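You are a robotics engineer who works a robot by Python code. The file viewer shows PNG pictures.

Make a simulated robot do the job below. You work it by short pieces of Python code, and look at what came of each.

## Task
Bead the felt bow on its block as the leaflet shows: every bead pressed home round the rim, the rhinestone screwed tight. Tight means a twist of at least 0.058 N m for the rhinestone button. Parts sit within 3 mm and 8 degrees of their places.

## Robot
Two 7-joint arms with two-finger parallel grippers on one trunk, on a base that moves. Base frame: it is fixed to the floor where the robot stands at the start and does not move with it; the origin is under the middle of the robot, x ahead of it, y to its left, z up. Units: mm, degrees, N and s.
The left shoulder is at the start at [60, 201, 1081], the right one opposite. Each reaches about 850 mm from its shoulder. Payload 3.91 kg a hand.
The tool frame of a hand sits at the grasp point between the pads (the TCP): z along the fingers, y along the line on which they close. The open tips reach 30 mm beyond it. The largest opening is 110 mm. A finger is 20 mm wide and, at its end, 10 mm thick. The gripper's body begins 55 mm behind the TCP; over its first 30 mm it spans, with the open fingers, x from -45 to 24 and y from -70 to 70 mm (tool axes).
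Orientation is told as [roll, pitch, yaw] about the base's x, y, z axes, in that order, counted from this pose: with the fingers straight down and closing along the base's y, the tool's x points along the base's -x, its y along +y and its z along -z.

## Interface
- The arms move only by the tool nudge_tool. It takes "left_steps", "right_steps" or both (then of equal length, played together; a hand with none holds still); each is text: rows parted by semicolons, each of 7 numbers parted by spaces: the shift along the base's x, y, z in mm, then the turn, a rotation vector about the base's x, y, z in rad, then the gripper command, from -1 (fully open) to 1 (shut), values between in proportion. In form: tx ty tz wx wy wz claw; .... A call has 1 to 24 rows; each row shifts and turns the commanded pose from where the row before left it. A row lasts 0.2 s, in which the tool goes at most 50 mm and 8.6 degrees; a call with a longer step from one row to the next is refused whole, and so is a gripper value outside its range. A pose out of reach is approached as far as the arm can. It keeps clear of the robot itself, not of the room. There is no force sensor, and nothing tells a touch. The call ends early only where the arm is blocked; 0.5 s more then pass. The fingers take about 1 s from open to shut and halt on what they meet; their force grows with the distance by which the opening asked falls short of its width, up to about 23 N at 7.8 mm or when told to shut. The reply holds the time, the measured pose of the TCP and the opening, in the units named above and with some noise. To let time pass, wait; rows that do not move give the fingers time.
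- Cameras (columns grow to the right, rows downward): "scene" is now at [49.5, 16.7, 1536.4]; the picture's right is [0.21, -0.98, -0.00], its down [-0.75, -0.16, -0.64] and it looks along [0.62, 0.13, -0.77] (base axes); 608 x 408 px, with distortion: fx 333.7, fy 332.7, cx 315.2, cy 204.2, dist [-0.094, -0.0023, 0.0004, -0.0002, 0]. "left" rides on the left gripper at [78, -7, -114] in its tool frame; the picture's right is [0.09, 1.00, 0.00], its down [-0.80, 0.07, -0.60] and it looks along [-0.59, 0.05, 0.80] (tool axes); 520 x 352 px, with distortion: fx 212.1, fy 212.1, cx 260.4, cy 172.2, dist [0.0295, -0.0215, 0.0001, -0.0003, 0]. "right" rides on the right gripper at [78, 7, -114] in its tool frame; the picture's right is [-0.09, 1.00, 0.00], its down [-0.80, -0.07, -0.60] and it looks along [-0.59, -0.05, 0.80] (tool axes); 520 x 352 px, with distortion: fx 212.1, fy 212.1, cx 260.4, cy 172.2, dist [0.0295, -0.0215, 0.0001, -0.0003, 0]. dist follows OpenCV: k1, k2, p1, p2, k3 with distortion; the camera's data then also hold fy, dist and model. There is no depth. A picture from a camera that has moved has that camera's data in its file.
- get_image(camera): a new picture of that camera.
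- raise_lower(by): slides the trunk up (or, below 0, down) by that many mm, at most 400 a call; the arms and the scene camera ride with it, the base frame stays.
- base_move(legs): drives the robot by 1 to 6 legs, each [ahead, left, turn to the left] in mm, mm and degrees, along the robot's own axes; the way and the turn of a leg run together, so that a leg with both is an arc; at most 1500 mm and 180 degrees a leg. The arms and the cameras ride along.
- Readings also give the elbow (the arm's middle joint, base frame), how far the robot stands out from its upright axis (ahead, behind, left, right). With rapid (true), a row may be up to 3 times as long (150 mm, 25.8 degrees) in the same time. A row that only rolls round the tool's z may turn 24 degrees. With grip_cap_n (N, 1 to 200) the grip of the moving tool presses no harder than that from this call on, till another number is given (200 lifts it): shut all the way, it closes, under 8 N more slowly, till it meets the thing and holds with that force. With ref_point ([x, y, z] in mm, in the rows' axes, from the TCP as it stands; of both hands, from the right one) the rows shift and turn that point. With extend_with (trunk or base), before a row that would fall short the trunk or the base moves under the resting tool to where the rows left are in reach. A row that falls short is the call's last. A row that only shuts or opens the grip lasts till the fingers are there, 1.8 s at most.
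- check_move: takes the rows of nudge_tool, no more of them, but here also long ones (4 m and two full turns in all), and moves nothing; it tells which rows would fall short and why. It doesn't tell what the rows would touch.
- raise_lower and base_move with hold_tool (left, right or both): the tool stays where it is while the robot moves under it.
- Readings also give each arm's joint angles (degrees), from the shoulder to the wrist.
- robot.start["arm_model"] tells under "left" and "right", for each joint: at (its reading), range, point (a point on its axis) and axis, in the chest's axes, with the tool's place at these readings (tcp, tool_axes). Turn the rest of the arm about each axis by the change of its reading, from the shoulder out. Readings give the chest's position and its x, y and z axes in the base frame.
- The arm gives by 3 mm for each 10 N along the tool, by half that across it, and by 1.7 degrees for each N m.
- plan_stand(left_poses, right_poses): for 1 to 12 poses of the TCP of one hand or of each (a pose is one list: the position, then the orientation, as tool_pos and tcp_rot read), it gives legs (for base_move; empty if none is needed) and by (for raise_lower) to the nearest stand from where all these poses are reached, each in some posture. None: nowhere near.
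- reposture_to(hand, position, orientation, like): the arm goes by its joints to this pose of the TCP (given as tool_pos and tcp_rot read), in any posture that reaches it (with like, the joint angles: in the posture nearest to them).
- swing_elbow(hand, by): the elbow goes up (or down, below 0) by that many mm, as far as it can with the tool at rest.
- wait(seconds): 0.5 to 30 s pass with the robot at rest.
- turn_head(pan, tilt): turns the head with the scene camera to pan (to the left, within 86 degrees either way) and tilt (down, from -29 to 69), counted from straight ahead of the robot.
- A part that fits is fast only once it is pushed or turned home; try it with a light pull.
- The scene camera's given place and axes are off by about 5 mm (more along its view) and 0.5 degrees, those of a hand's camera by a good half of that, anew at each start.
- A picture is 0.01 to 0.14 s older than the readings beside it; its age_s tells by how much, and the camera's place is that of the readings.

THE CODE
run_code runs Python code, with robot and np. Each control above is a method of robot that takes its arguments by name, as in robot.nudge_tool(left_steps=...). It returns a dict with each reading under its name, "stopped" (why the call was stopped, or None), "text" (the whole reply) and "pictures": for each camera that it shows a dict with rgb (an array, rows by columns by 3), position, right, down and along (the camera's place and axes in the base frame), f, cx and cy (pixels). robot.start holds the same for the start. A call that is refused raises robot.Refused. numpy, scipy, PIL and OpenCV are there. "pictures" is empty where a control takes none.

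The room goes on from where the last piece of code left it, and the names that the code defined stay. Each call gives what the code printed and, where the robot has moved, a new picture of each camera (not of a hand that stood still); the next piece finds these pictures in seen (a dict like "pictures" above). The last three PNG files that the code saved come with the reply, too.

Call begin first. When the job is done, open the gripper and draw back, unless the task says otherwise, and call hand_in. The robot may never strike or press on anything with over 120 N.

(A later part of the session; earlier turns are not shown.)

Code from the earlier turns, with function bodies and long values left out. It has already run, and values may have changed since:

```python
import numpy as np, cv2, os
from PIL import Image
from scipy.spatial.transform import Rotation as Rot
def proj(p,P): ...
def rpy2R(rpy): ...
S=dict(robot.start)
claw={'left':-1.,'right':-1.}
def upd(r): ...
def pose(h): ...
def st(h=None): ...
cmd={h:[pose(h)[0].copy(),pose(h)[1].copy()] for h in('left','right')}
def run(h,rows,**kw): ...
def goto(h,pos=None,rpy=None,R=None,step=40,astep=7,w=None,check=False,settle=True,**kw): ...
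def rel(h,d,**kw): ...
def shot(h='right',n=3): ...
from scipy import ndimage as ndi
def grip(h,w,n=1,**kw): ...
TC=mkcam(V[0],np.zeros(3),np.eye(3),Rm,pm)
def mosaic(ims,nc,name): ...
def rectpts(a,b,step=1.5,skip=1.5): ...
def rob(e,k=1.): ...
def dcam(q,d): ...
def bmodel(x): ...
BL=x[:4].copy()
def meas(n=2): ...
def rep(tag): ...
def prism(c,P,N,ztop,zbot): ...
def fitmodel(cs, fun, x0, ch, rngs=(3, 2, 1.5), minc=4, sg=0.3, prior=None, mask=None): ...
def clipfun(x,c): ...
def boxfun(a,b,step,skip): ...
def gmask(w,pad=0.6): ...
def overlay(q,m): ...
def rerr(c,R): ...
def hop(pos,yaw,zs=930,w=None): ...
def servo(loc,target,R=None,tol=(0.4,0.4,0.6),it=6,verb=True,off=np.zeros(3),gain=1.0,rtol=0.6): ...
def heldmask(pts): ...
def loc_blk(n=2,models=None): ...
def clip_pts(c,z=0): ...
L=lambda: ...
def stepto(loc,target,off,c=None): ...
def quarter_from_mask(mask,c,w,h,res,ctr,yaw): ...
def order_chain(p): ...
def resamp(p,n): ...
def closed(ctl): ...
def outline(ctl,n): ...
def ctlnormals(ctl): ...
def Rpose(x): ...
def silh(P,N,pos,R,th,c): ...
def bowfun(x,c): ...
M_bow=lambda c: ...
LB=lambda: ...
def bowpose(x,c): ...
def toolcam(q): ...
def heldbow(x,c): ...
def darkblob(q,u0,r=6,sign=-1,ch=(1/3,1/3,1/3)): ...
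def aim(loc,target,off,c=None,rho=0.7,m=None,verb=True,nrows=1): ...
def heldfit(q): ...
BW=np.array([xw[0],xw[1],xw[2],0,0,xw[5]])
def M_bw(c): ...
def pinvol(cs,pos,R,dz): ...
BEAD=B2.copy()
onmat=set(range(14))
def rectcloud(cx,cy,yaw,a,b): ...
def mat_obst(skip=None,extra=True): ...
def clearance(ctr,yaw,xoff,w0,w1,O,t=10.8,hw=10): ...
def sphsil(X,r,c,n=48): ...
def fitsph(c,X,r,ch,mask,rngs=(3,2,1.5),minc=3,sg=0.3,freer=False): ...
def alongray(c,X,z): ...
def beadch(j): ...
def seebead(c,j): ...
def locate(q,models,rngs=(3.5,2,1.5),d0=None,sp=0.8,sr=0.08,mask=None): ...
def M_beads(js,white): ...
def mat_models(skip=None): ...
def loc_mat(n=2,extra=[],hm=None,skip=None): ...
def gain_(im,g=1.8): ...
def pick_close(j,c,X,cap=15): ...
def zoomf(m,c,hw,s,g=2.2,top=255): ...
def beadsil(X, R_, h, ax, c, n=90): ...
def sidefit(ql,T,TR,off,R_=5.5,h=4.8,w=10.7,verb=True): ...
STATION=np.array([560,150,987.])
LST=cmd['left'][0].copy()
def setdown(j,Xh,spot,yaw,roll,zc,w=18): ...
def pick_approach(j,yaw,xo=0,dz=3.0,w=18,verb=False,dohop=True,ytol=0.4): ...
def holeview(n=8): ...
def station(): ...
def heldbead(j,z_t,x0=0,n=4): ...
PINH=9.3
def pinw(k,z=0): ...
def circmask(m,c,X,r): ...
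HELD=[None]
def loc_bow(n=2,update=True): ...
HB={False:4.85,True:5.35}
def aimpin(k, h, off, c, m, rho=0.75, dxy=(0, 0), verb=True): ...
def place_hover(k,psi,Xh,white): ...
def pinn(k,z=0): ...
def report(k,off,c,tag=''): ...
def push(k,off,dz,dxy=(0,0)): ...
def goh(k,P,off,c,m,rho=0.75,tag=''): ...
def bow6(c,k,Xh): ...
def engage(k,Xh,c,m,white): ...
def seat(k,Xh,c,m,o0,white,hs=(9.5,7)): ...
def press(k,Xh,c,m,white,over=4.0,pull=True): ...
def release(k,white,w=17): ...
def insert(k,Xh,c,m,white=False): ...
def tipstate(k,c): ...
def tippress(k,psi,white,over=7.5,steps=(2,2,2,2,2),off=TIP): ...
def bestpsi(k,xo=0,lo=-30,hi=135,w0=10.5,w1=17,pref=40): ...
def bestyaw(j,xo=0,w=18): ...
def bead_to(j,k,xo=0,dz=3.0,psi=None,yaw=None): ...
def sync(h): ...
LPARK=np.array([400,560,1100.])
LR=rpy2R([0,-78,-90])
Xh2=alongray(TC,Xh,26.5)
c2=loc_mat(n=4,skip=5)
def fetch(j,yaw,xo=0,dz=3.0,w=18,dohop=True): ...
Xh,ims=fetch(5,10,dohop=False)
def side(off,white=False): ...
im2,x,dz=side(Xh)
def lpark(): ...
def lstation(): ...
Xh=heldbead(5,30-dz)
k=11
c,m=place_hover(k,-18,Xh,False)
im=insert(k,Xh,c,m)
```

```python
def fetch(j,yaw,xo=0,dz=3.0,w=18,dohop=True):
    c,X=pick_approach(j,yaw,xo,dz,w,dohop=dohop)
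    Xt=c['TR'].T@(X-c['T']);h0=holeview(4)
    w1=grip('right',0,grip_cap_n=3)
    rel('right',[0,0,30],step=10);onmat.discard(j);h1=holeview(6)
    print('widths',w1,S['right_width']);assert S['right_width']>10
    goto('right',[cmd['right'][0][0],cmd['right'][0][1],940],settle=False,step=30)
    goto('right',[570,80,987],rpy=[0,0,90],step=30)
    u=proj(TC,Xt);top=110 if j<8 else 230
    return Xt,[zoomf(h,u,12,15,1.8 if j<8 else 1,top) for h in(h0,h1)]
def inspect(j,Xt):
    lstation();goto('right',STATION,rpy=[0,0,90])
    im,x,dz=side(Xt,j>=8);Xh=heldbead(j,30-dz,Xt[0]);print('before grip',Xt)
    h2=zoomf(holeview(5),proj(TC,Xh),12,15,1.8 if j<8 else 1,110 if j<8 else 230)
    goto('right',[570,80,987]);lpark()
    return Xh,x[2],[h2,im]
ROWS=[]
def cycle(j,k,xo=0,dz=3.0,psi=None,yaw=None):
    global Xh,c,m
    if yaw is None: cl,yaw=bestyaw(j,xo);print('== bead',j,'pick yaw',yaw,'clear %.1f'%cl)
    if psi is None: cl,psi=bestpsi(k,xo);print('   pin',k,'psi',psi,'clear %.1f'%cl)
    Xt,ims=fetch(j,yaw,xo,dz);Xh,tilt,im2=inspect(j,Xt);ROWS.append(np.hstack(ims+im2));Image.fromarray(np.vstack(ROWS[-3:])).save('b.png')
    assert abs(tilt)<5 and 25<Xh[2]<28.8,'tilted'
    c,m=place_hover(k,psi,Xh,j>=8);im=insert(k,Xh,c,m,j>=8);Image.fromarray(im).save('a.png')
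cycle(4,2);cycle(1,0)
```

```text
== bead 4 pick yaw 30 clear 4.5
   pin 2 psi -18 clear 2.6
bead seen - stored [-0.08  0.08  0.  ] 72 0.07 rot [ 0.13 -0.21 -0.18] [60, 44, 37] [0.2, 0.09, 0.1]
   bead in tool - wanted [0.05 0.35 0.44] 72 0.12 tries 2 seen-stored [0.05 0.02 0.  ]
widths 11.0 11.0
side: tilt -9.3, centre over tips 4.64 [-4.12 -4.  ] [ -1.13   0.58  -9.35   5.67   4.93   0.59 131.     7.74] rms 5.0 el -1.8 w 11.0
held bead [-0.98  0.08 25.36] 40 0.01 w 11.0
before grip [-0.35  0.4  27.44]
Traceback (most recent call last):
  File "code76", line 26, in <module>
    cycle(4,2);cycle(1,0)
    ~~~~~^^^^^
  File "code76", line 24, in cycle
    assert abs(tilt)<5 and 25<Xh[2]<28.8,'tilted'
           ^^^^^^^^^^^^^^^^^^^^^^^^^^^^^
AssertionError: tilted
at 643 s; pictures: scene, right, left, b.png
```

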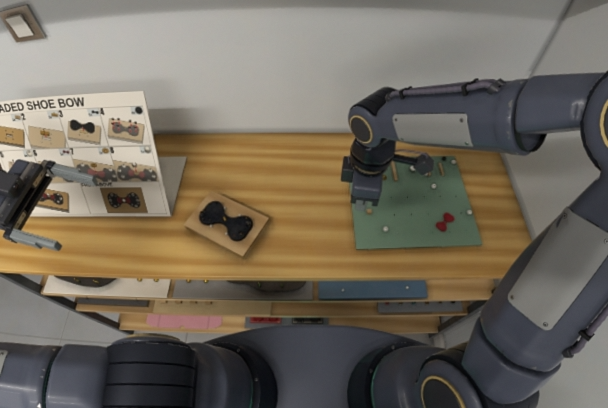

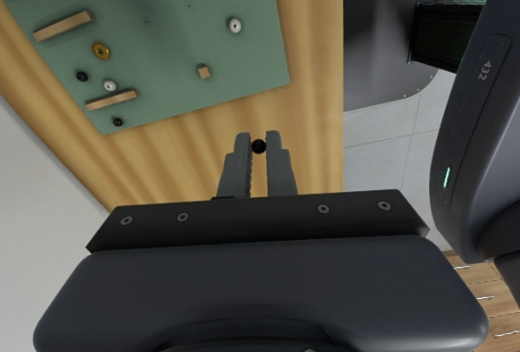

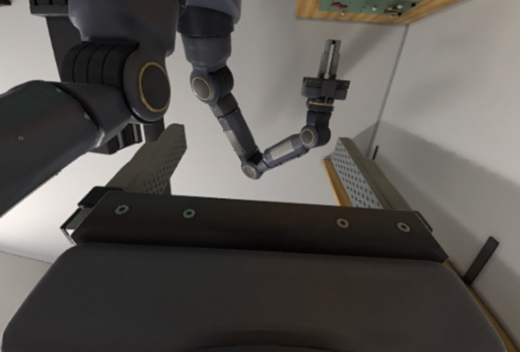

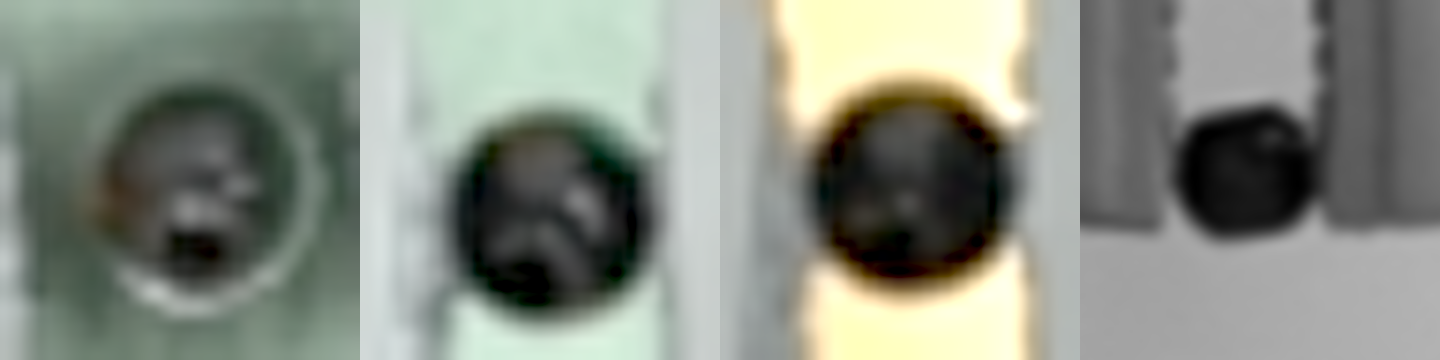

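```python
goto('right',[600,60,960],rpy=[0,0,60]);HELD[0]=None
c=setdown(4,Xh,(665,35),10,0,834.3)
rel('right',[0,0,15],step=8);c2=loc_mat(n=4,skip=4);BEAD[4]=seebead(c2,4)[0];print(BEAD[4])
goto('right',[600,150,935],settle=False);goto('right',[BL[0],BL[1],915],rpy=[0,0,0])
def T_(): return loc_bow()['T']
a=T_()
def tst(tag,f):
    global a
    t0=S['time'];f();b=T_();print(tag,b-a,'w',S['right_width'],'dt %.1f'%(S['time']-t0));a=b
for rep_ in range(2):
    tst('close cap3',lambda:grip('right',0,grip_cap_n=3))
    tst('open 18',lambda:grip('right',18))
    tst('same',lambda:grip('right',18))
    tst('to 11',lambda:grip('right',11))
    tst('open 18',lambda:grip('right',18))
    tst('wait',lambda:upd(robot.wait(seconds=2)))
    tst('move',lambda:rel('right',[0,0,2-4*rep_]))
```

```text
aim [665.   35.  837.3] d [ 0.15  1.57 -9.91] -> pos-target [-0.17  0.43  0.28] true-cmd [-0.35 -1.01  1.18] [62, 33, 69] [0.32, 0.11, 0.22] w 11.0
aim [665.   35.  834.3] d [ 0.14 -0.45 -3.18] -> pos-target [ 0.1  -1.3   0.01] true-cmd [-0.21 -2.29  1.1 ] [60, 33, 69] [0.31, 0.09, 0.29] w 11.0
released, moved by [-0.87  0.19  0.  ] 72 0.09
[664.54  34.33 833.65]
close cap3 [0.39 0.4  0.62] w 0.0 dt 2.8
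open 18 [ 0.02 -0.26  0.  ] w 17.9 dt 1.3
same [0.05 0.02 0.03] w 17.9 dt 0.8
to 11 [-0.15  0.02  0.28] w 12.1 dt 1.5
open 18 [-0.08 -0.34 -0.59] w 17.6 dt 1.1
wait [-0.01 -0.02 -0.04] w 17.6 dt 2.0
move [0.02 0.08 2.21] w 17.6 dt 0.9
close cap3 [0.36 0.37 0.03] w 0.0 dt 2.0
open 18 [0.03 0.02 0.15] w 18.1 dt 1.3
same [-0.01  0.02  0.09] w 18.1 dt 0.8
to 11 [-0.01 -0.97 -0.07] w 10.0 dt 2.4
open 18 [ 0.17  0.15 -0.63] w 18.1 dt 1.0
wait [-0.   -0.    0.01] w 18.1 dt 2.0
move [-0.09 -0.05 -0.88] w 18.1 dt 1.0
at 678 s; pictures: scene, right
```

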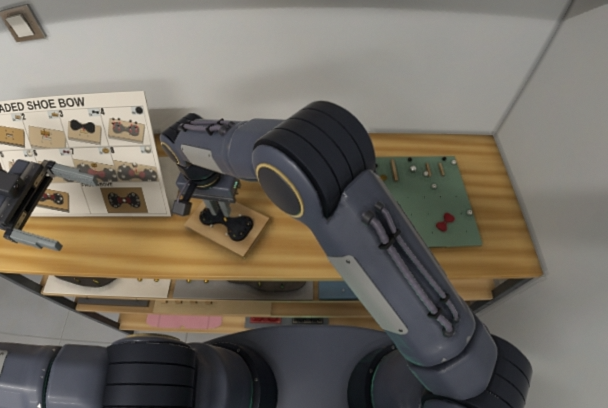

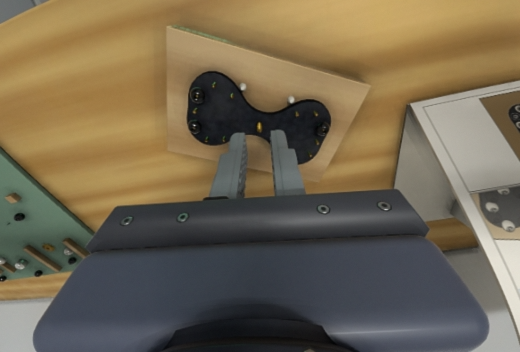

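```python
def fetch(j,yaw,xo=0,dz=3.0,w=18,dohop=True,dzr=(2.0,4.3)):
    c,X=pick_approach(j,yaw,xo,dz,w,dohop=dohop)
    off=np.array([-0.4+xo,0.05,30-dz]);LM=lambda:loc_mat(skip=j)
    for att in range(6):
        h0=holeview(3);Xp=c['TR'].T@(X-c['T'])
        w1=grip('right',0,grip_cap_n=3);c=LM();Xt=c['TR'].T@(X-c['T'])
        print('  closed: w',w1,'bead was at',Xp,'its old place now',Xt)
        if abs(Xt[1]-0.05)<0.45 and dzr[0]<30-Xt[2]<dzr[1]: break
        if att==5: break
        grip('right',w);c=LM();X,n,e=seebead(c,j);m=(c['T']-cmd['right'][0])*0.8
        for i in range(10):
            el=c['TR'].T@(X-c['T'])-off
            if abs(el[0])<0.9 and abs(el[1])<0.3 and abs(el[2])<0.55: break
            c=aim(LM,X,off,c,m=m,rho=0.85,verb=False);X,n,e=seebead(c,j)
    BEAD[j]=X
    rel('right',[0,0,30],step=10);onmat.discard(j);h1=holeview(6)
    assert S['right_width']>10
    goto('right',[cmd['right'][0][0],cmd['right'][0][1],940],settle=False,step=30)
    goto('right',[570,80,987],rpy=[0,0,90],step=30)
    u=proj(TC,Xt);top=110 if j<8 else 230
    return Xt,[zoomf(h,u,12,15,1.8 if j<8 else 1,top) for h in(h0,h1)]
def place_hover(k,psi,Xh,white,tilt=0,pitch=0):
    R=rpy2R([0,0,psi+BW[5]])@Rot.from_euler('xy',[-tilt,pitch],degrees=True).as_matrix();hb_=HB[white];HELD[0]=(Xh,7.)
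    P=pinw(k,PINH+hb_+16)-R@Xh
    p=cmd['right'][0]
    goto('right',[P[0],P[1],max(p[2],935)],R=R,settle=False,step=30);goto('right',P,step=20)
    c=loc_bow();rv=rerr(c,R);print('rot',np.degrees(rv))
    if np.degrees(np.linalg.norm(rv))>0.8: run('right',[[0,0,0,*rv,claw['right']]]);upd(robot.wait(seconds=0.5));c=loc_bow()
    m=(c['T']-cmd['right'][0])*0.8
    for h in(8,5.5,3): 
        c=aimpin(k,PINH+hb_+h,Xh,c,m,verb=False);m=0.6*m+0.4*c['o']
    return c,m
def cycle(j,k,xo=0,dz=3.0,psi=None,yaw=None,dohop=True):
    global Xh,c,m,tilt
    if yaw is None: cl,yaw=bestyaw(j,xo);print('== bead',j,'pick yaw',yaw,'clear %.1f'%cl)
    if psi is None: cl,psi=bestpsi(k,xo);print('   pin',k,'psi',psi,'clear %.1f'%cl)
    Xt,ims=fetch(j,yaw,xo,dz);Xh,tilt,im2=inspect(j,Xt);ROWS.append(np.hstack(ims+im2));Image.fromarray(np.vstack(ROWS[-2:])).save('b.png')
    assert abs(tilt)<6 and 25.5<Xh[2]<28.8,'tilted'
    c,m=place_hover(k,psi,Xh,j>=8,tilt*0.8);im=insert(k,Xh,c,m,j>=8);Image.fromarray(im).save('a.png')
ROWS=[];cycle(4,2,yaw=10)
```

```text
pin 2 psi -18 clear 2.6
bead seen - stored [0.18 0.05 0.  ] 72 0.1 rot [ 0.06  0.16 -0.4 ] [74, 25, 56] [0.2, 0.19, 0.21]
   bead in tool - wanted [0.12 0.01 0.05] 72 0.09 tries 4 seen-stored [ 0.21 -0.01  0.  ]
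  closed: w 11.3 bead was at [-0.28  0.06 27.05] its old place now [ 0.04 -0.36 27.51]
side: tilt -1.5, centre over tips 3.56 [-4.12 -4.12] [ -1.66  -0.57  -1.52   5.69   4.97   0.59 130.23   9.67] rms 6.5 el 1.7 w 11.3
held bead [ 0.03 -0.01 26.44] 44 0.01 w 11.3
before grip [ 0.04 -0.36 27.51]
rot [ 0.01  0.28 -0.07]
  h want 15.5 got 15.22 lat [-0.38 -0.63] true-cmd [-0.28  0.59 -4.02] bow [544.61 381.79 -19.8 ] [156, 137] [0.1, 0.19] w 11.3
  h want 14.5 got 15.11 lat [0.07 0.28] true-cmd [-0.19  0.86 -3.35] bow [544.6  381.75 -19.82] [153, 138] [0.1, 0.19] w 11.3
  enter h 12.31 lat [0.03 0.41] true-cmd [-0.18  1.25 -3.26] bow [544.58 381.78 -19.86] [152, 132] [0.1, 0.19] w 11.3
  down 9.5 h 8.78 lat [-0.29 -0.11] true-cmd [-0.73  0.98 -4.14] bow [544.51 381.82 -19.33] [155, 130] [0.1, 0.2] w 11.3
  down 7.0 h 7.73 lat [-0.11  0.1 ] true-cmd [-0.84  1.49 -3.12] bow [544.89 382.19 -18.48] [154, 131] [0.09, 0.28] w 11.3
  down 4.8 h 5.10 lat [-0.08 -0.2 ] true-cmd [-0.54  1.57 -3.1 ] bow [545.07 382.53 -18.37] [152, 126] [0.1, 0.21] w 11.3
  push 2.2 h 5.01 lat [-0.09 -0.25] true-cmd [-0.45  1.67 -0.99] bow [545.06 382.75 -18.49] [152, 125] [0.1, 0.19] w 10.5
  push 1.4 h 4.74 lat [-0.   -0.27] true-cmd [-0.29  1.97  0.16] bow [545.06 383.15 -18.59] [152, 126] [0.11, 0.25] w 10.5
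  pressed about 12 N; bead over felt 5.75
  push -5.5 h 5.31 lat [-0.11 -0.18] true-cmd [-0.06  1.67 -4.81] bow [545.26 382.79 -18.73] [153, 127] [0.1, 0.21] w 10.5
  push -1.3 h 5.66 lat [-0.17 -0.05] true-cmd [-0.37  1.35 -5.75] bow [545.08 382.3  -18.65] [149, 123] [0.1, 0.28] w 10.5
  PULL: bead rose 3.04, felt at pin rose 3.10, bow centre rose 2.60
  push 3.8 h 5.10 lat [-0.08 -0.27] true-cmd [-0.05  0.73 -2.48] bow [545.1  381.77 -18.64] [152, 126] [0.1, 0.2] w 10.5
FAST
bow [545.18 381.89 851.68   0.     0.   -18.67] [163, 151] [0.1, 0.11]
at 731 s; pictures: scene, right, left, b.png, a.png
```

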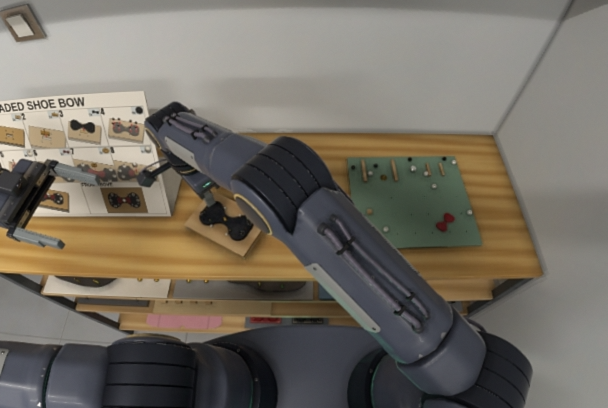

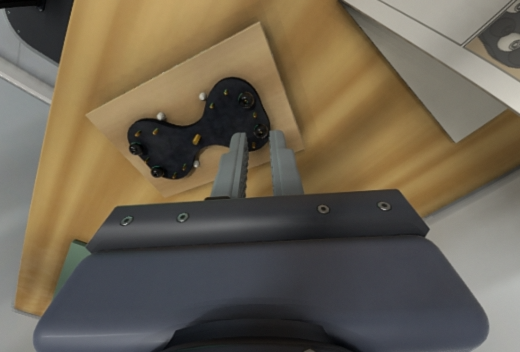

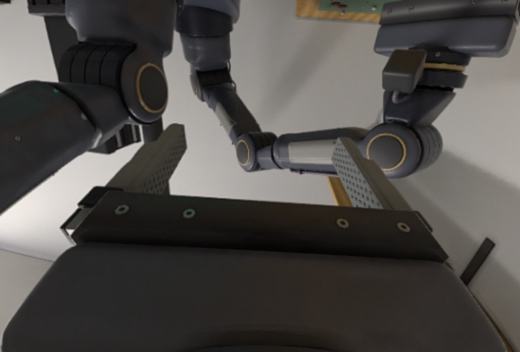

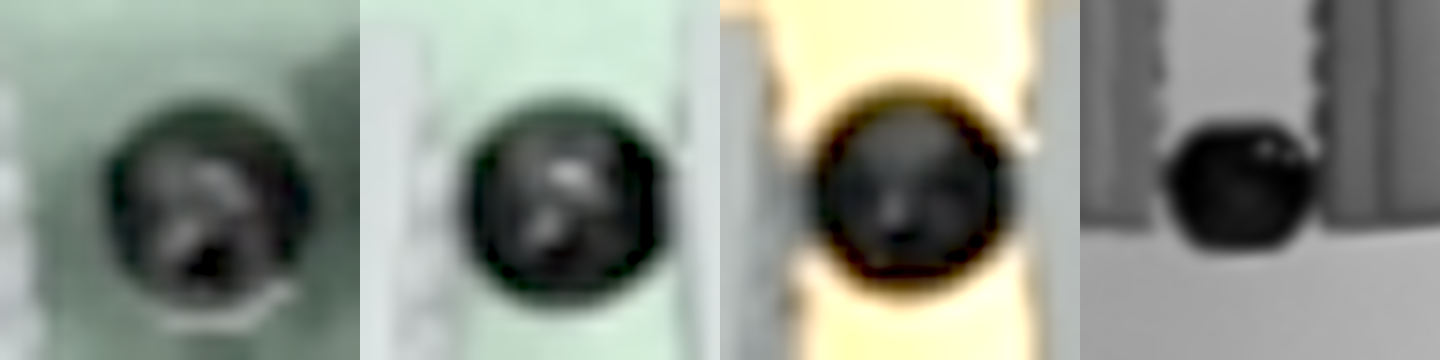

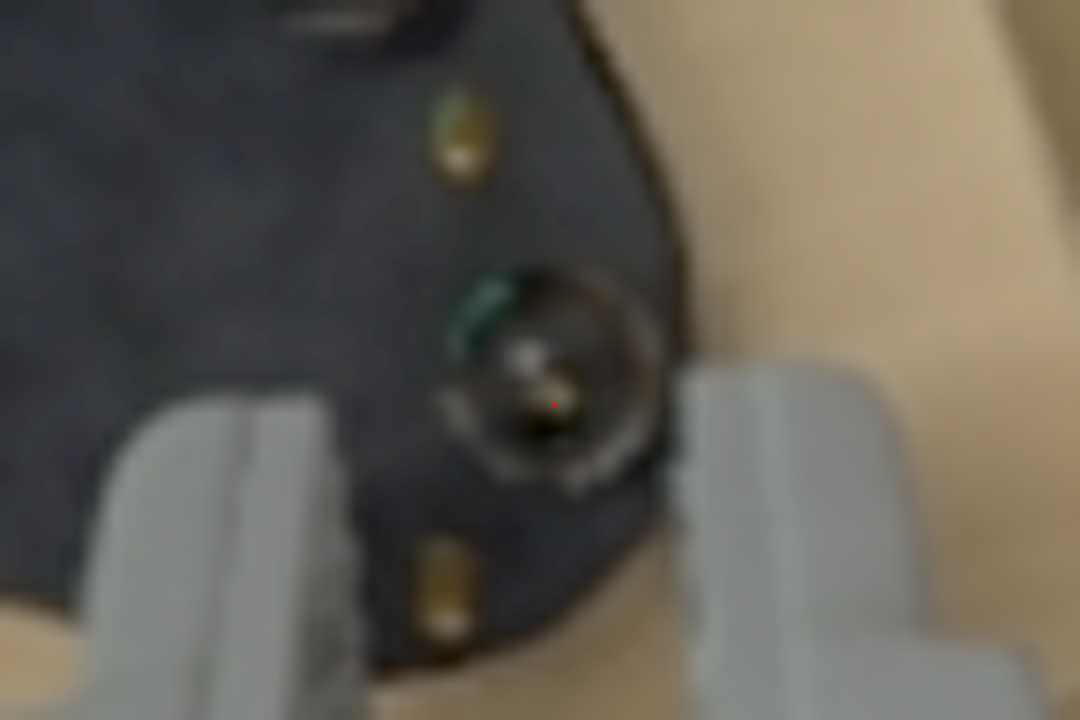

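```python
def press(k,Xh,c,m,white,over=4.0,pull=True):
    grip('right',0,grip_cap_n=15)
    for i in range(6):
        c=push(k,Xh,max(1.2,min(2.2,over-(c['o'][2]-m[2]))))
        if c['o'][2]-m[2]>over-0.5: break
    a=bow6(c,k,Xh);f=c['o'][2]-m[2];print('  pressed about %.0f N; bead over felt %.2f'%(f*3.3,a[1][2]-a[2][2]))
    c=push(k,Xh,-(f+1.4));b=bow6(c,k,Xh);up=b[1][2]-a[1][2]
    for i in range(3):
        if up<1.0: c=push(k,Xh,-1.0);b=bow6(c,k,Xh);up=b[1][2]-a[1][2]
    print('  PULL: bead rose %.2f, felt at pin rose %.2f, bow centre rose %.2f'%(up,b[2][2]-a[2][2],b[0][2]-a[0][2]))
    fast=abs(up-(b[2][2]-a[2][2]))<0.5
    dxy=(pinn(k)-pinw(k))[:2]*0.6
    c=push(k,Xh,up+0.8,dxy)
    return c,fast
ROWS=[];cycle(1,0);os.replace('a.png','a1.png');cycle(2,13)
```

```text
== bead 1 pick yaw 24 clear 4.5
   pin 0 psi 58 clear 4.0
bead seen - stored [-0.2 -0.1  0. ] 72 0.06 rot [-0.11  0.03 -0.03] [88, 291, 72, 60] [0.19, 0.1, 0.1, 0.15]
   bead in tool - wanted [ 0.72 -0.18  0.02] 72 0.07 tries 2 seen-stored [-0.14 -0.24  0.  ]
  closed: w 10.9 bead was at [ 0.32 -0.13 27.02] its old place now [-0.38 -0.28 27.39]
side: tilt 0.4, centre over tips 2.99 [-3.25 -3.25] [ -1.15  -0.26   0.44   5.62   4.92   0.62 121.47   9.13] rms 5.2 el 2.2 w 10.9
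held bead [-0.58  0.03 27.01] 42 0.09 w 10.9
before grip [-0.38 -0.28 27.39]
rot [ 0.33  0.28 -0.33]
  h want 15.5 got 15.55 lat [-0.23 -0.87] true-cmd [ 0.39 -1.73  1.7 ] bow [545.07 381.95 -18.78] [133, 108] [0.1, 0.1] w 10.9
  h want 14.5 got 14.29 lat [-0.37  0.62] true-cmd [ 0.04 -1.01  1.46] bow [545.05 381.96 -18.8 ] [133, 107] [0.1, 0.1] w 10.9
  h want 15.7 got 15.39 lat [-0.53  0.32] true-cmd [-0.41 -0.71  1.19] bow [545.06 381.98 -18.79] [131, 107] [0.1, 0.1] w 10.9
  enter h 12.55 lat [-0.44 -0.39] true-cmd [-0.71 -1.39  1.61] bow [545.01 381.9  -19.1 ] [133, 108] [0.1, 0.1] w 10.9
  down 9.5 h 8.77 lat [-0.56  0.31] true-cmd [-0.6  -0.63  0.71] bow [545.19 382.27 -19.18] [132, 107] [0.09, 0.1] w 10.9
  down 7.0 h 6.90 lat [-0.18 -0.04] true-cmd [-0.12 -1.23  0.89] bow [544.92 381.94 -19.53] [132, 107] [0.1, 0.1] w 10.9
  down 4.8 h 5.75 lat [-0.26  0.21] true-cmd [ 0.17 -1.51  1.98] bow [544.91 381.89 -19.55] [130, 107] [0.1, 0.1] w 10.9
  push 2.2 h 5.74 lat [-0.24  0.2 ] true-cmd [ 0.38 -1.58  4.17] bow [544.95 381.88 -19.52] [130, 107] [0.1, 0.1] w 10.9
  push 1.2 h 5.46 lat [-0.21  0.3 ] true-cmd [ 0.39 -1.37  5.09] bow [544.96 381.96 -19.54] [130, 107] [0.1, 0.11] w 10.9
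  pressed about 13 N; bead over felt 5.57
  push -5.2 h 6.06 lat [-0.35  0.22] true-cmd [-0.8  -0.57  0.46] bow [544.07 382.81 -19.22] [132, 102] [0.12, 0.31] w 10.9
  PULL: bead rose 1.43, felt at pin rose 1.46, bow centre rose 1.04
  push 2.2 h 5.46 lat [-0.18  0.26] true-cmd [-0.2  -1.17  2.09] bow [544.67 381.78 -19.27] [136, 107] [0.1, 0.1] w 10.9
FAST
bow [544.69 381.57 851.68   0.     0.   -19.27] [137, 107] [0.1, 0.1]
== bead 2 pick yaw 26 clear 4.5
   pin 13 psi 58 clear 4.0
bead seen - stored [-0.12 -0.    0.  ] 61 0.03 rot [ 0.34 -0.06  0.01] [105, 316, 48, 72] [0.1, 0.1, 0.1, 0.2]
   bead in tool - wanted [-0.2   0.18 -0.07] 72 0.06 tries 1 seen-stored [-0.15 -0.11  0.  ]
  closed: w 11.1 bead was at [-0.6   0.23 26.93] its old place now [-0.43 -0.21 27.41]
side: tilt 5.2, centre over tips 4.07 [-3.62 -3.62] [ -2.4    0.45   5.17   5.72   4.96   0.56 123.48  10.32] rms 6.8 el 0.6 w 11.1
held bead [-1.32  0.02 25.93] 40 0.01 w 11.1
before grip [-0.43 -0.21 27.41]
rot [0.09 0.09 0.1 ]
  h want 15.5 got 16.02 lat [-0.29  0.2 ] true-cmd [-2.94  2.14  4.76] bow [544.87 381.59 -19.32] [88, 116] [0.09, 0.1] w 11.1
  h want 14.5 got 14.17 lat [-0.41  0.07] true-cmd [-3.22  2.23  4.41] bow [544.89 381.6  -19.31] [89, 116] [0.09, 0.1] w 11.1
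  h want 15.7 got 16.00 lat [-0.37 -0.02] true-cmd [-3.52  2.17  4.77] bow [544.84 381.58 -19.29] [83, 116] [0.1, 0.11] w 11.1
  h want 14.5 got 14.21 lat [-0.31 -1.14] true-cmd [-3.68  1.06  4.47] bow [544.88 381.57 -19.37] [87, 116] [0.1, 0.1] w 11.1
  h want 15.7 got 15.40 lat [ 0.42 -0.04] true-cmd [-3.11  1.17  4.23] bow [544.9  381.54 -19.36] [91, 116] [0.11, 0.12] w 11.1
  h want 14.5 got 14.63 lat [ 0.47 -1.19] true-cmd [-2.63  0.14  4.45] bow [544.91 381.59 -19.35] [95, 116] [0.1, 0.1] w 11.1
  enter h 11.93 lat [-0.21 -0.07] true-cmd [-3.58  0.92  4.23] bow [544.48 381.9  -20.08] [82, 117] [0.09, 0.19] w 11.1
  down 9.5 h 9.09 lat [ 0.52 -0.11] true-cmd [-2.36  0.99  3.93] bow [544.94 382.14 -20.03] [90, 115] [0.1, 0.12] w 11.1
  down 7.0 h 7.39 lat [-0.08 -0.44] true-cmd [-2.99  0.92  4.58] bow [544.58 382.07 -20.38] [85, 113] [0.09, 0.11] w 11.1
  down 4.8 h 5.36 lat [ 0.25 -0.25] true-cmd [-2.75  1.15  5.02] bow [544.9  382.15 -20.26] [86, 113] [0.09, 0.11] w 11.1
  push 2.2 h 5.34 lat [ 0.27 -0.22] true-cmd [-2.57  1.19  7.19] bow [545.   382.16 -20.27] [82, 113] [0.09, 0.11] w 10.6
  push 1.3 h 5.42 lat [ 0.23 -0.19] true-cmd [-2.55  1.3   8.53] bow [545.04 382.22 -20.21] [82, 113] [0.09, 0.12] w 10.6
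  pressed about 13 N; bead over felt 5.89
  push -5.5 h 6.39 lat [-0.14 -0.22] true-cmd [-2.56  1.22  4.01] bow [545.32 382.35 -19.94] [87, 113] [0.12, 0.2] w 10.6
  PULL: bead rose 2.17, felt at pin rose 2.13, bow centre rose 2.03
  push 3.0 h 5.40 lat [ 0.21 -0.22] true-cmd [-2.64  1.61  5.99] bow [544.71 382.22 -20.18] [82, 113] [0.1, 0.19] w 10.6
FAST
bow [544.76 382.02 851.68   0.     0.   -18.94] [109, 121] [0.09, 0.1]
at 836 s; pictures: scene, right, left, a1.png, b.png, a.png
```

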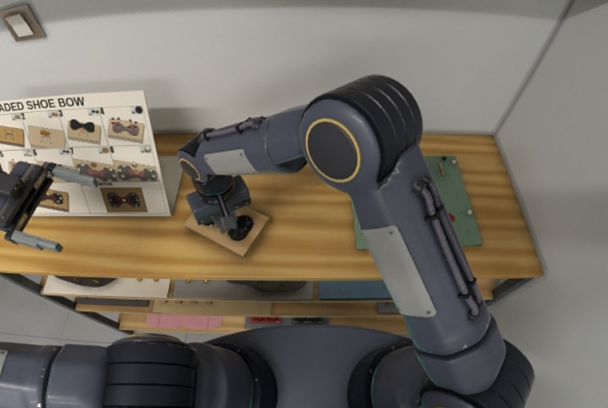

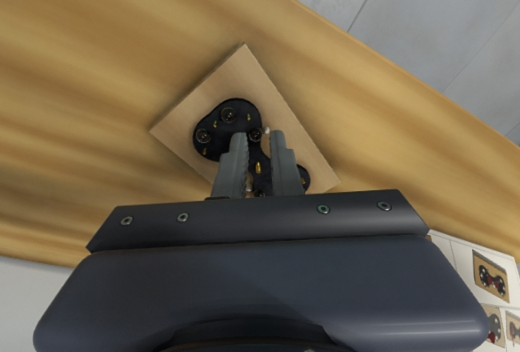

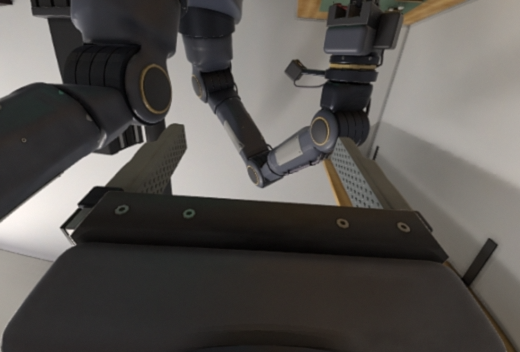

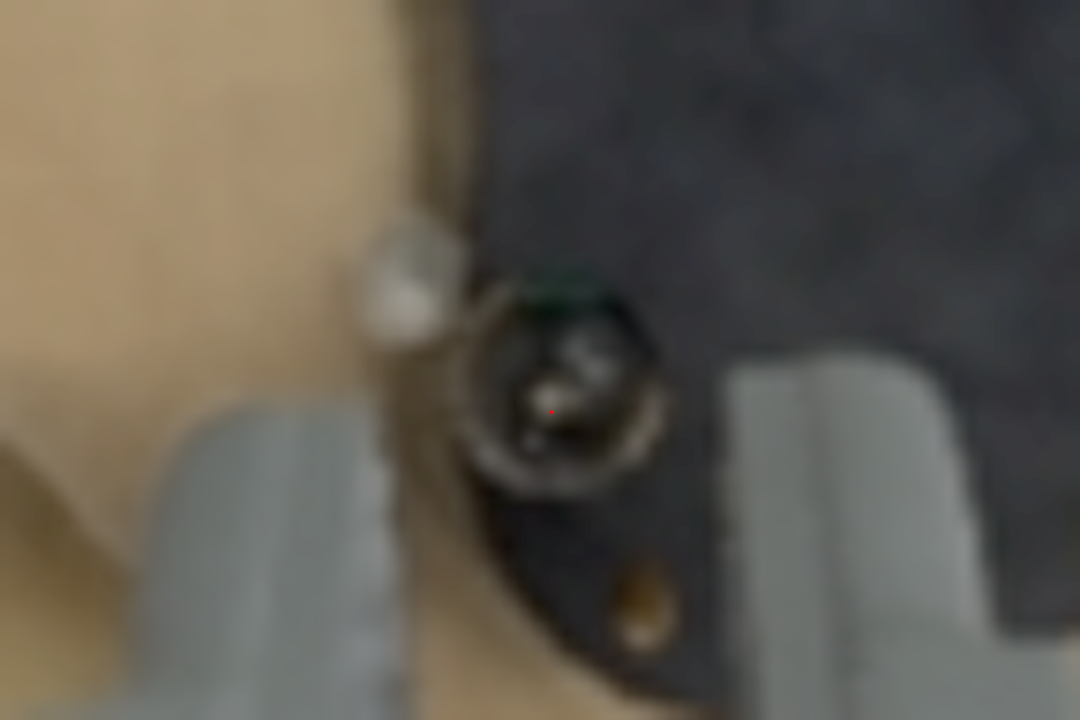

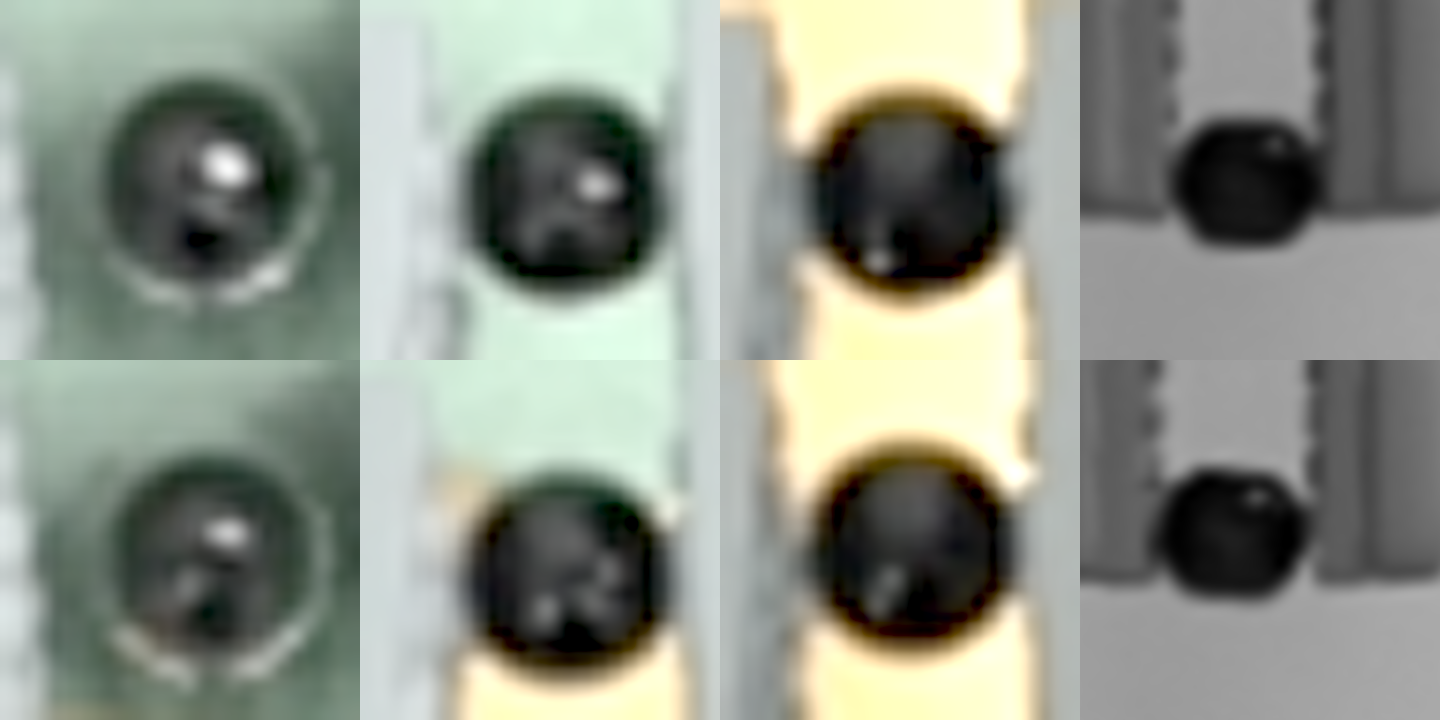

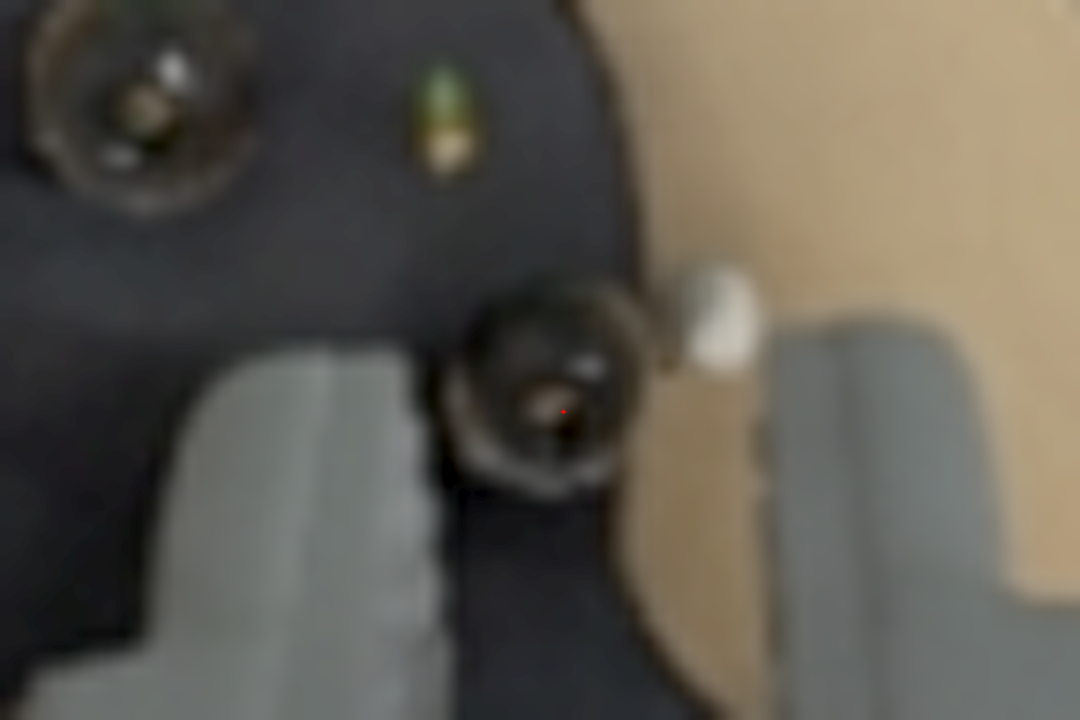

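```python
ROWS=[];cycle(0,6);os.replace('a.png','a1.png');cycle(3,7)
```

```text
== bead 0 pick yaw 70 clear 4.3
   pin 6 psi 91 clear 3.9
bead seen - stored [ 0.1  -0.07  0.  ] 72 0.03 rot [ 0.13 -0.02  0.17] [78, 129, 24] [0.11, 0.1, 0.15]
code28:16: RuntimeWarning: invalid value encountered in cast
  Ui=np.clip(U.round().astype(int),0,[W-1,H-1]);ok&=~mask[Ui[...,1],Ui[...,0]].any(1)
   bead in tool - wanted [ 0.15  0.22 -0.27] 72 0.07 tries 2 seen-stored [0.23 0.08 0.  ]
  closed: w 11.4 bead was at [-0.25  0.27 26.73] its old place now [-0.61  1.11 27.12]
  closed: w 11.2 bead was at [-0.7   0.28 27.1 ] its old place now [-1.21  0.42 27.22]
side: tilt -6.8, centre over tips 4.18 [-4.75 -4.75] [  0.8   -0.57  -6.77   5.65   4.93   0.55 131.3    9.73] rms 5.9 el -0.6 w 11.2
held bead [-1.    0.03 25.82] 43 0.03 w 11.2
before grip [-1.21  0.42 27.22]
Traceback (most recent call last):
  File "code80", line 2, in <module>
    ROWS=[];cycle(0,6);os.replace('a.png','a1.png');cycle(3,7)
            ~~~~~^^^^^
  File "code78", line 39, in cycle
    assert abs(tilt)<6 and 25.5<Xh[2]<28.8,'tilted'
           ^^^^^^^^^^^^^^^^^^^^^^^^^^^^^^^
AssertionError: tilted
at 870 s; pictures: scene, right, left, b.png
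```

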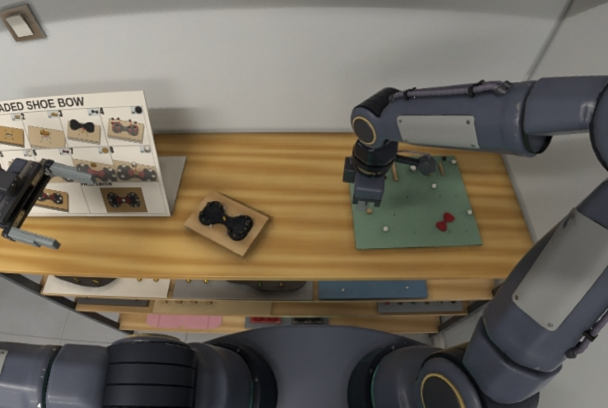

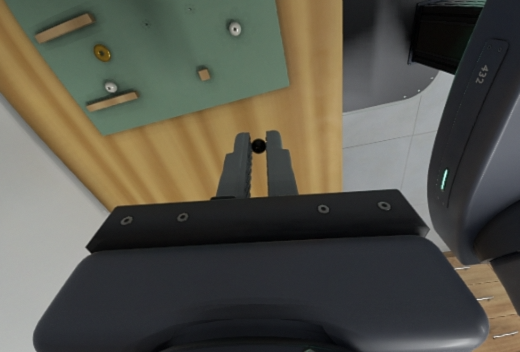

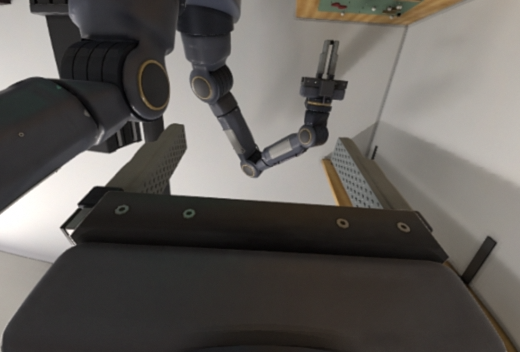

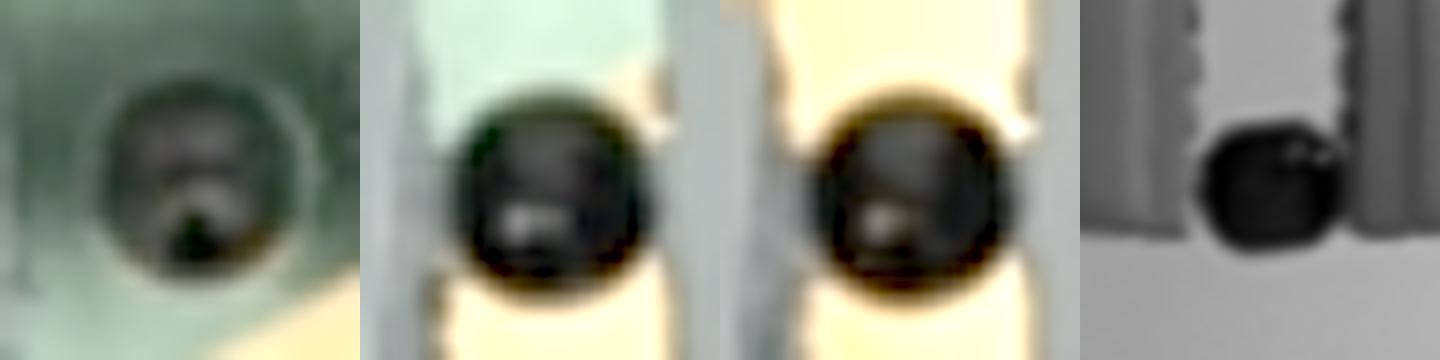

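```python
k=6;c,m=place_hover(k,91,Xh,False,tilt)
c,m,o0=engage(k,Xh,c,m,False)
P0_=pinw(k);m=0.5*(m+o0)
for h in(9.5,7.3): c=goh(k,P0_+[0,0,h],Xh,c,m,0.5,'down %.1f'%h)
h0=holeview(4)
im=release(k,False);Image.fromarray(im).save('a.png')
```

```text
rot [ 0.09 -0.23  0.15]
  h want 15.5 got 16.02 lat [-0.65  0.12] true-cmd [-1.26  0.6  -1.67] bow [544.22 381.78 -18.54] [111, 106] [0.1, 0.1] w 11.2
  h want 14.5 got 14.67 lat [0.65 0.39] true-cmd [-0.51  0.96 -1.54] bow [544.21 381.77 -18.59] [107, 107] [0.1, 0.12] w 11.2
  h want 15.7 got 15.82 lat [-0.43  0.25] true-cmd [-1.02  1.07 -1.45] bow [544.22 381.74 -18.54] [111, 106] [0.1, 0.11] w 11.2
  h want 14.5 got 14.89 lat [-0.54  0.16] true-cmd [-1.49  1.25 -1.08] bow [544.25 381.85 -18.53] [109, 105] [0.1, 0.11] w 11.2
  h want 15.7 got 15.99 lat [ 0.62 -0.68] true-cmd [-0.82  0.35 -0.87] bow [544.17 381.7  -18.59] [108, 105] [0.1, 0.1] w 11.2
  h want 14.5 got 14.64 lat [ 0.41 -0.68] true-cmd [-0.44 -0.27 -0.79] bow [544.2  381.68 -18.54] [108, 108] [0.1, 0.1] w 11.2
  h want 15.7 got 16.06 lat [0.27 0.36] true-cmd [-0.29  0.39 -0.49] bow [544.19 381.8  -18.53] [108, 106] [0.11, 0.11] w 11.2
  h want 14.5 got 15.17 lat [0.16 0.28] true-cmd [-0.22  0.63  0.11] bow [544.19 381.75 -18.52] [108, 105] [0.1, 0.1] w 11.2
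  enter h 11.32 lat [0.26 0.08] true-cmd [-0.19  0.66 -0.83] bow [544.04 381.75 -18.44] [109, 104] [0.1, 0.11] w 11.2
  down 9.5 h 9.45 lat [0.27 0.29] true-cmd [-0.39  1.24 -0.6 ] bow [543.57 382.07 -18.59] [107, 104] [0.1, 0.11] w 11.2
  down 7.3 h 5.95 lat [-0.01 -0.29] true-cmd [-1.08  1.07 -1.79] bow [543.42 382.19 -18.4 ] [109, 103] [0.1, 0.19] w 11.2
bow [543.54 382.42 851.68   0.     0.   -18.57] [113, 103] [0.11, 0.1]
at 893 s; pictures: scene, right, a.png
```

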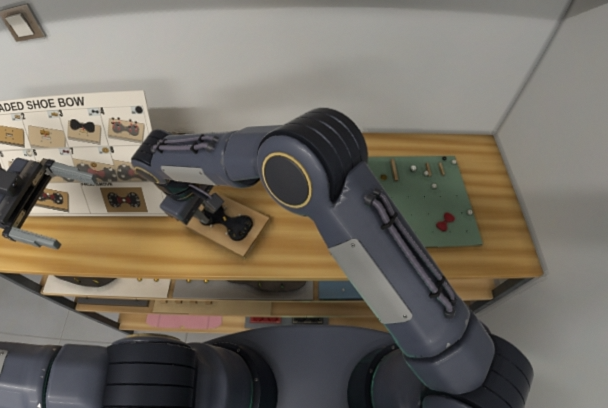

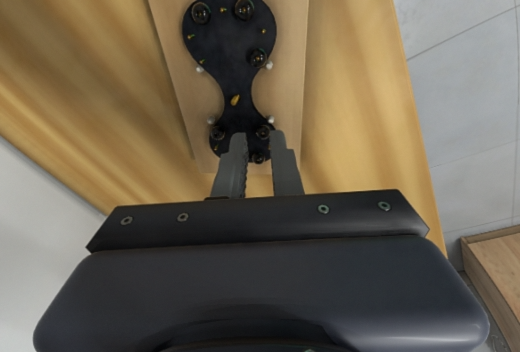

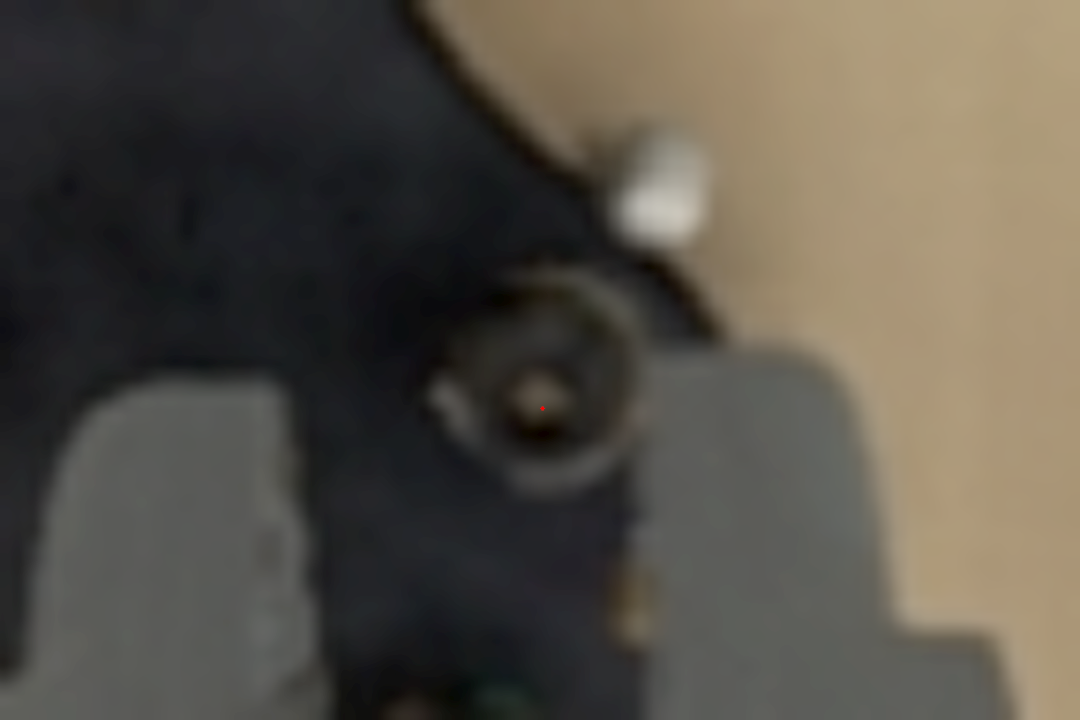

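```python
_=tippress(6,91,False,over=7,steps=(1,1,1,1,1.2,1.5,2,2))
def pulltest(k,psi,white,dz=2.6,w=17,cap=10,xo=0):
    R=rpy2R([0,0,psi+BW[5]]);hb_=HB[white]+0.2;off=np.array([-0.4+xo,0.05,30-dz]);HELD[0]=None
    P=pinw(k,hb_+16)-R@off;p=cmd['right'][0]
    goto('right',[P[0],P[1],max(p[2],P[2])],R=R,settle=False,w=w);goto('right',P,step=20);grip('right',w)
    c=loc_bow();m=(c['T']-cmd['right'][0])*0.8
    c=aimpin(k,hb_+10,off,c,m,verb=False);m=0.5*(m+c['o']);c=aimpin(k,hb_+5,off,c,m,verb=False);m=0.5*(m+c['o'])
    for i in range(5):
        c=aimpin(k,hb_,off,c,m,verb=False)
        if abs(c['h']-hb_)<0.7 and abs(c['lat'][1])<0.6 and abs(c['lat'][0])<1: break
    print('regrip at h %.2f'%c['h'],c['lat'],'w',grip('right',0,grip_cap_n=cap))
    c=loc_bow();a=bow6(c,k,off);c=push(k,off,-1.6);b=bow6(c,k,off);up=b[1][2]-a[1][2]
    for i in range(3):
        if up<1.0: c=push(k,off,-1.0);b=bow6(c,k,off);up=b[1][2]-a[1][2]
    print('  PULL: tool rose %.2f, felt at pin rose %.2f, bow centre rose %.2f'%(up,b[2][2]-a[2][2],b[0][2]-a[0][2]))
    fast=abs(up-(b[2][2]-a[2][2]))<0.5
    c=push(k,off,up+0.6,(pinn(k)-pinw(k))[:2]*0.6);im=release(k,white,w);print('FAST' if fast else 'NOT FAST');return im
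Image.fromarray(pulltest(6,91,False)).save('a.png')
```

```text
press pin 6 (N, tip over bow plane, same by block only, over fitted felt):
[[ 2.78  5.62  8.56 11.9  15.66 20.46 26.95]
 [10.57 10.43 10.32 10.33 10.27 10.22 10.19]
 [10.59 10.42 10.35 10.36 10.31 10.23 10.2 ]
 [10.09 10.18 10.17 10.14 10.05 10.13 10.09]]
regrip at h 4.93 [ 0.11 -0.11] w 11.0
  push -1.6 h 5.58 lat [-0.12 -0.3 ] true-cmd [-0.38  1.41 -2.05] bow [544.78 383.22 -18.53] [110, 103] [0.12, 0.3] w 11.0
  PULL: tool rose 1.04, felt at pin rose 1.04, bow centre rose 0.98
  push 1.6 h 4.86 lat [ 0.07 -0.17] true-cmd [-0.56  1.84 -1.12] bow [544.46 382.91 -18.48] [112, 98] [0.1, 0.1] w 11.0
bow [544.38 382.59 851.68   0.     0.   -18.53] [119, 94] [0.1, 0.1]
FAST
at 919 s; pictures: scene, right, a.png
```

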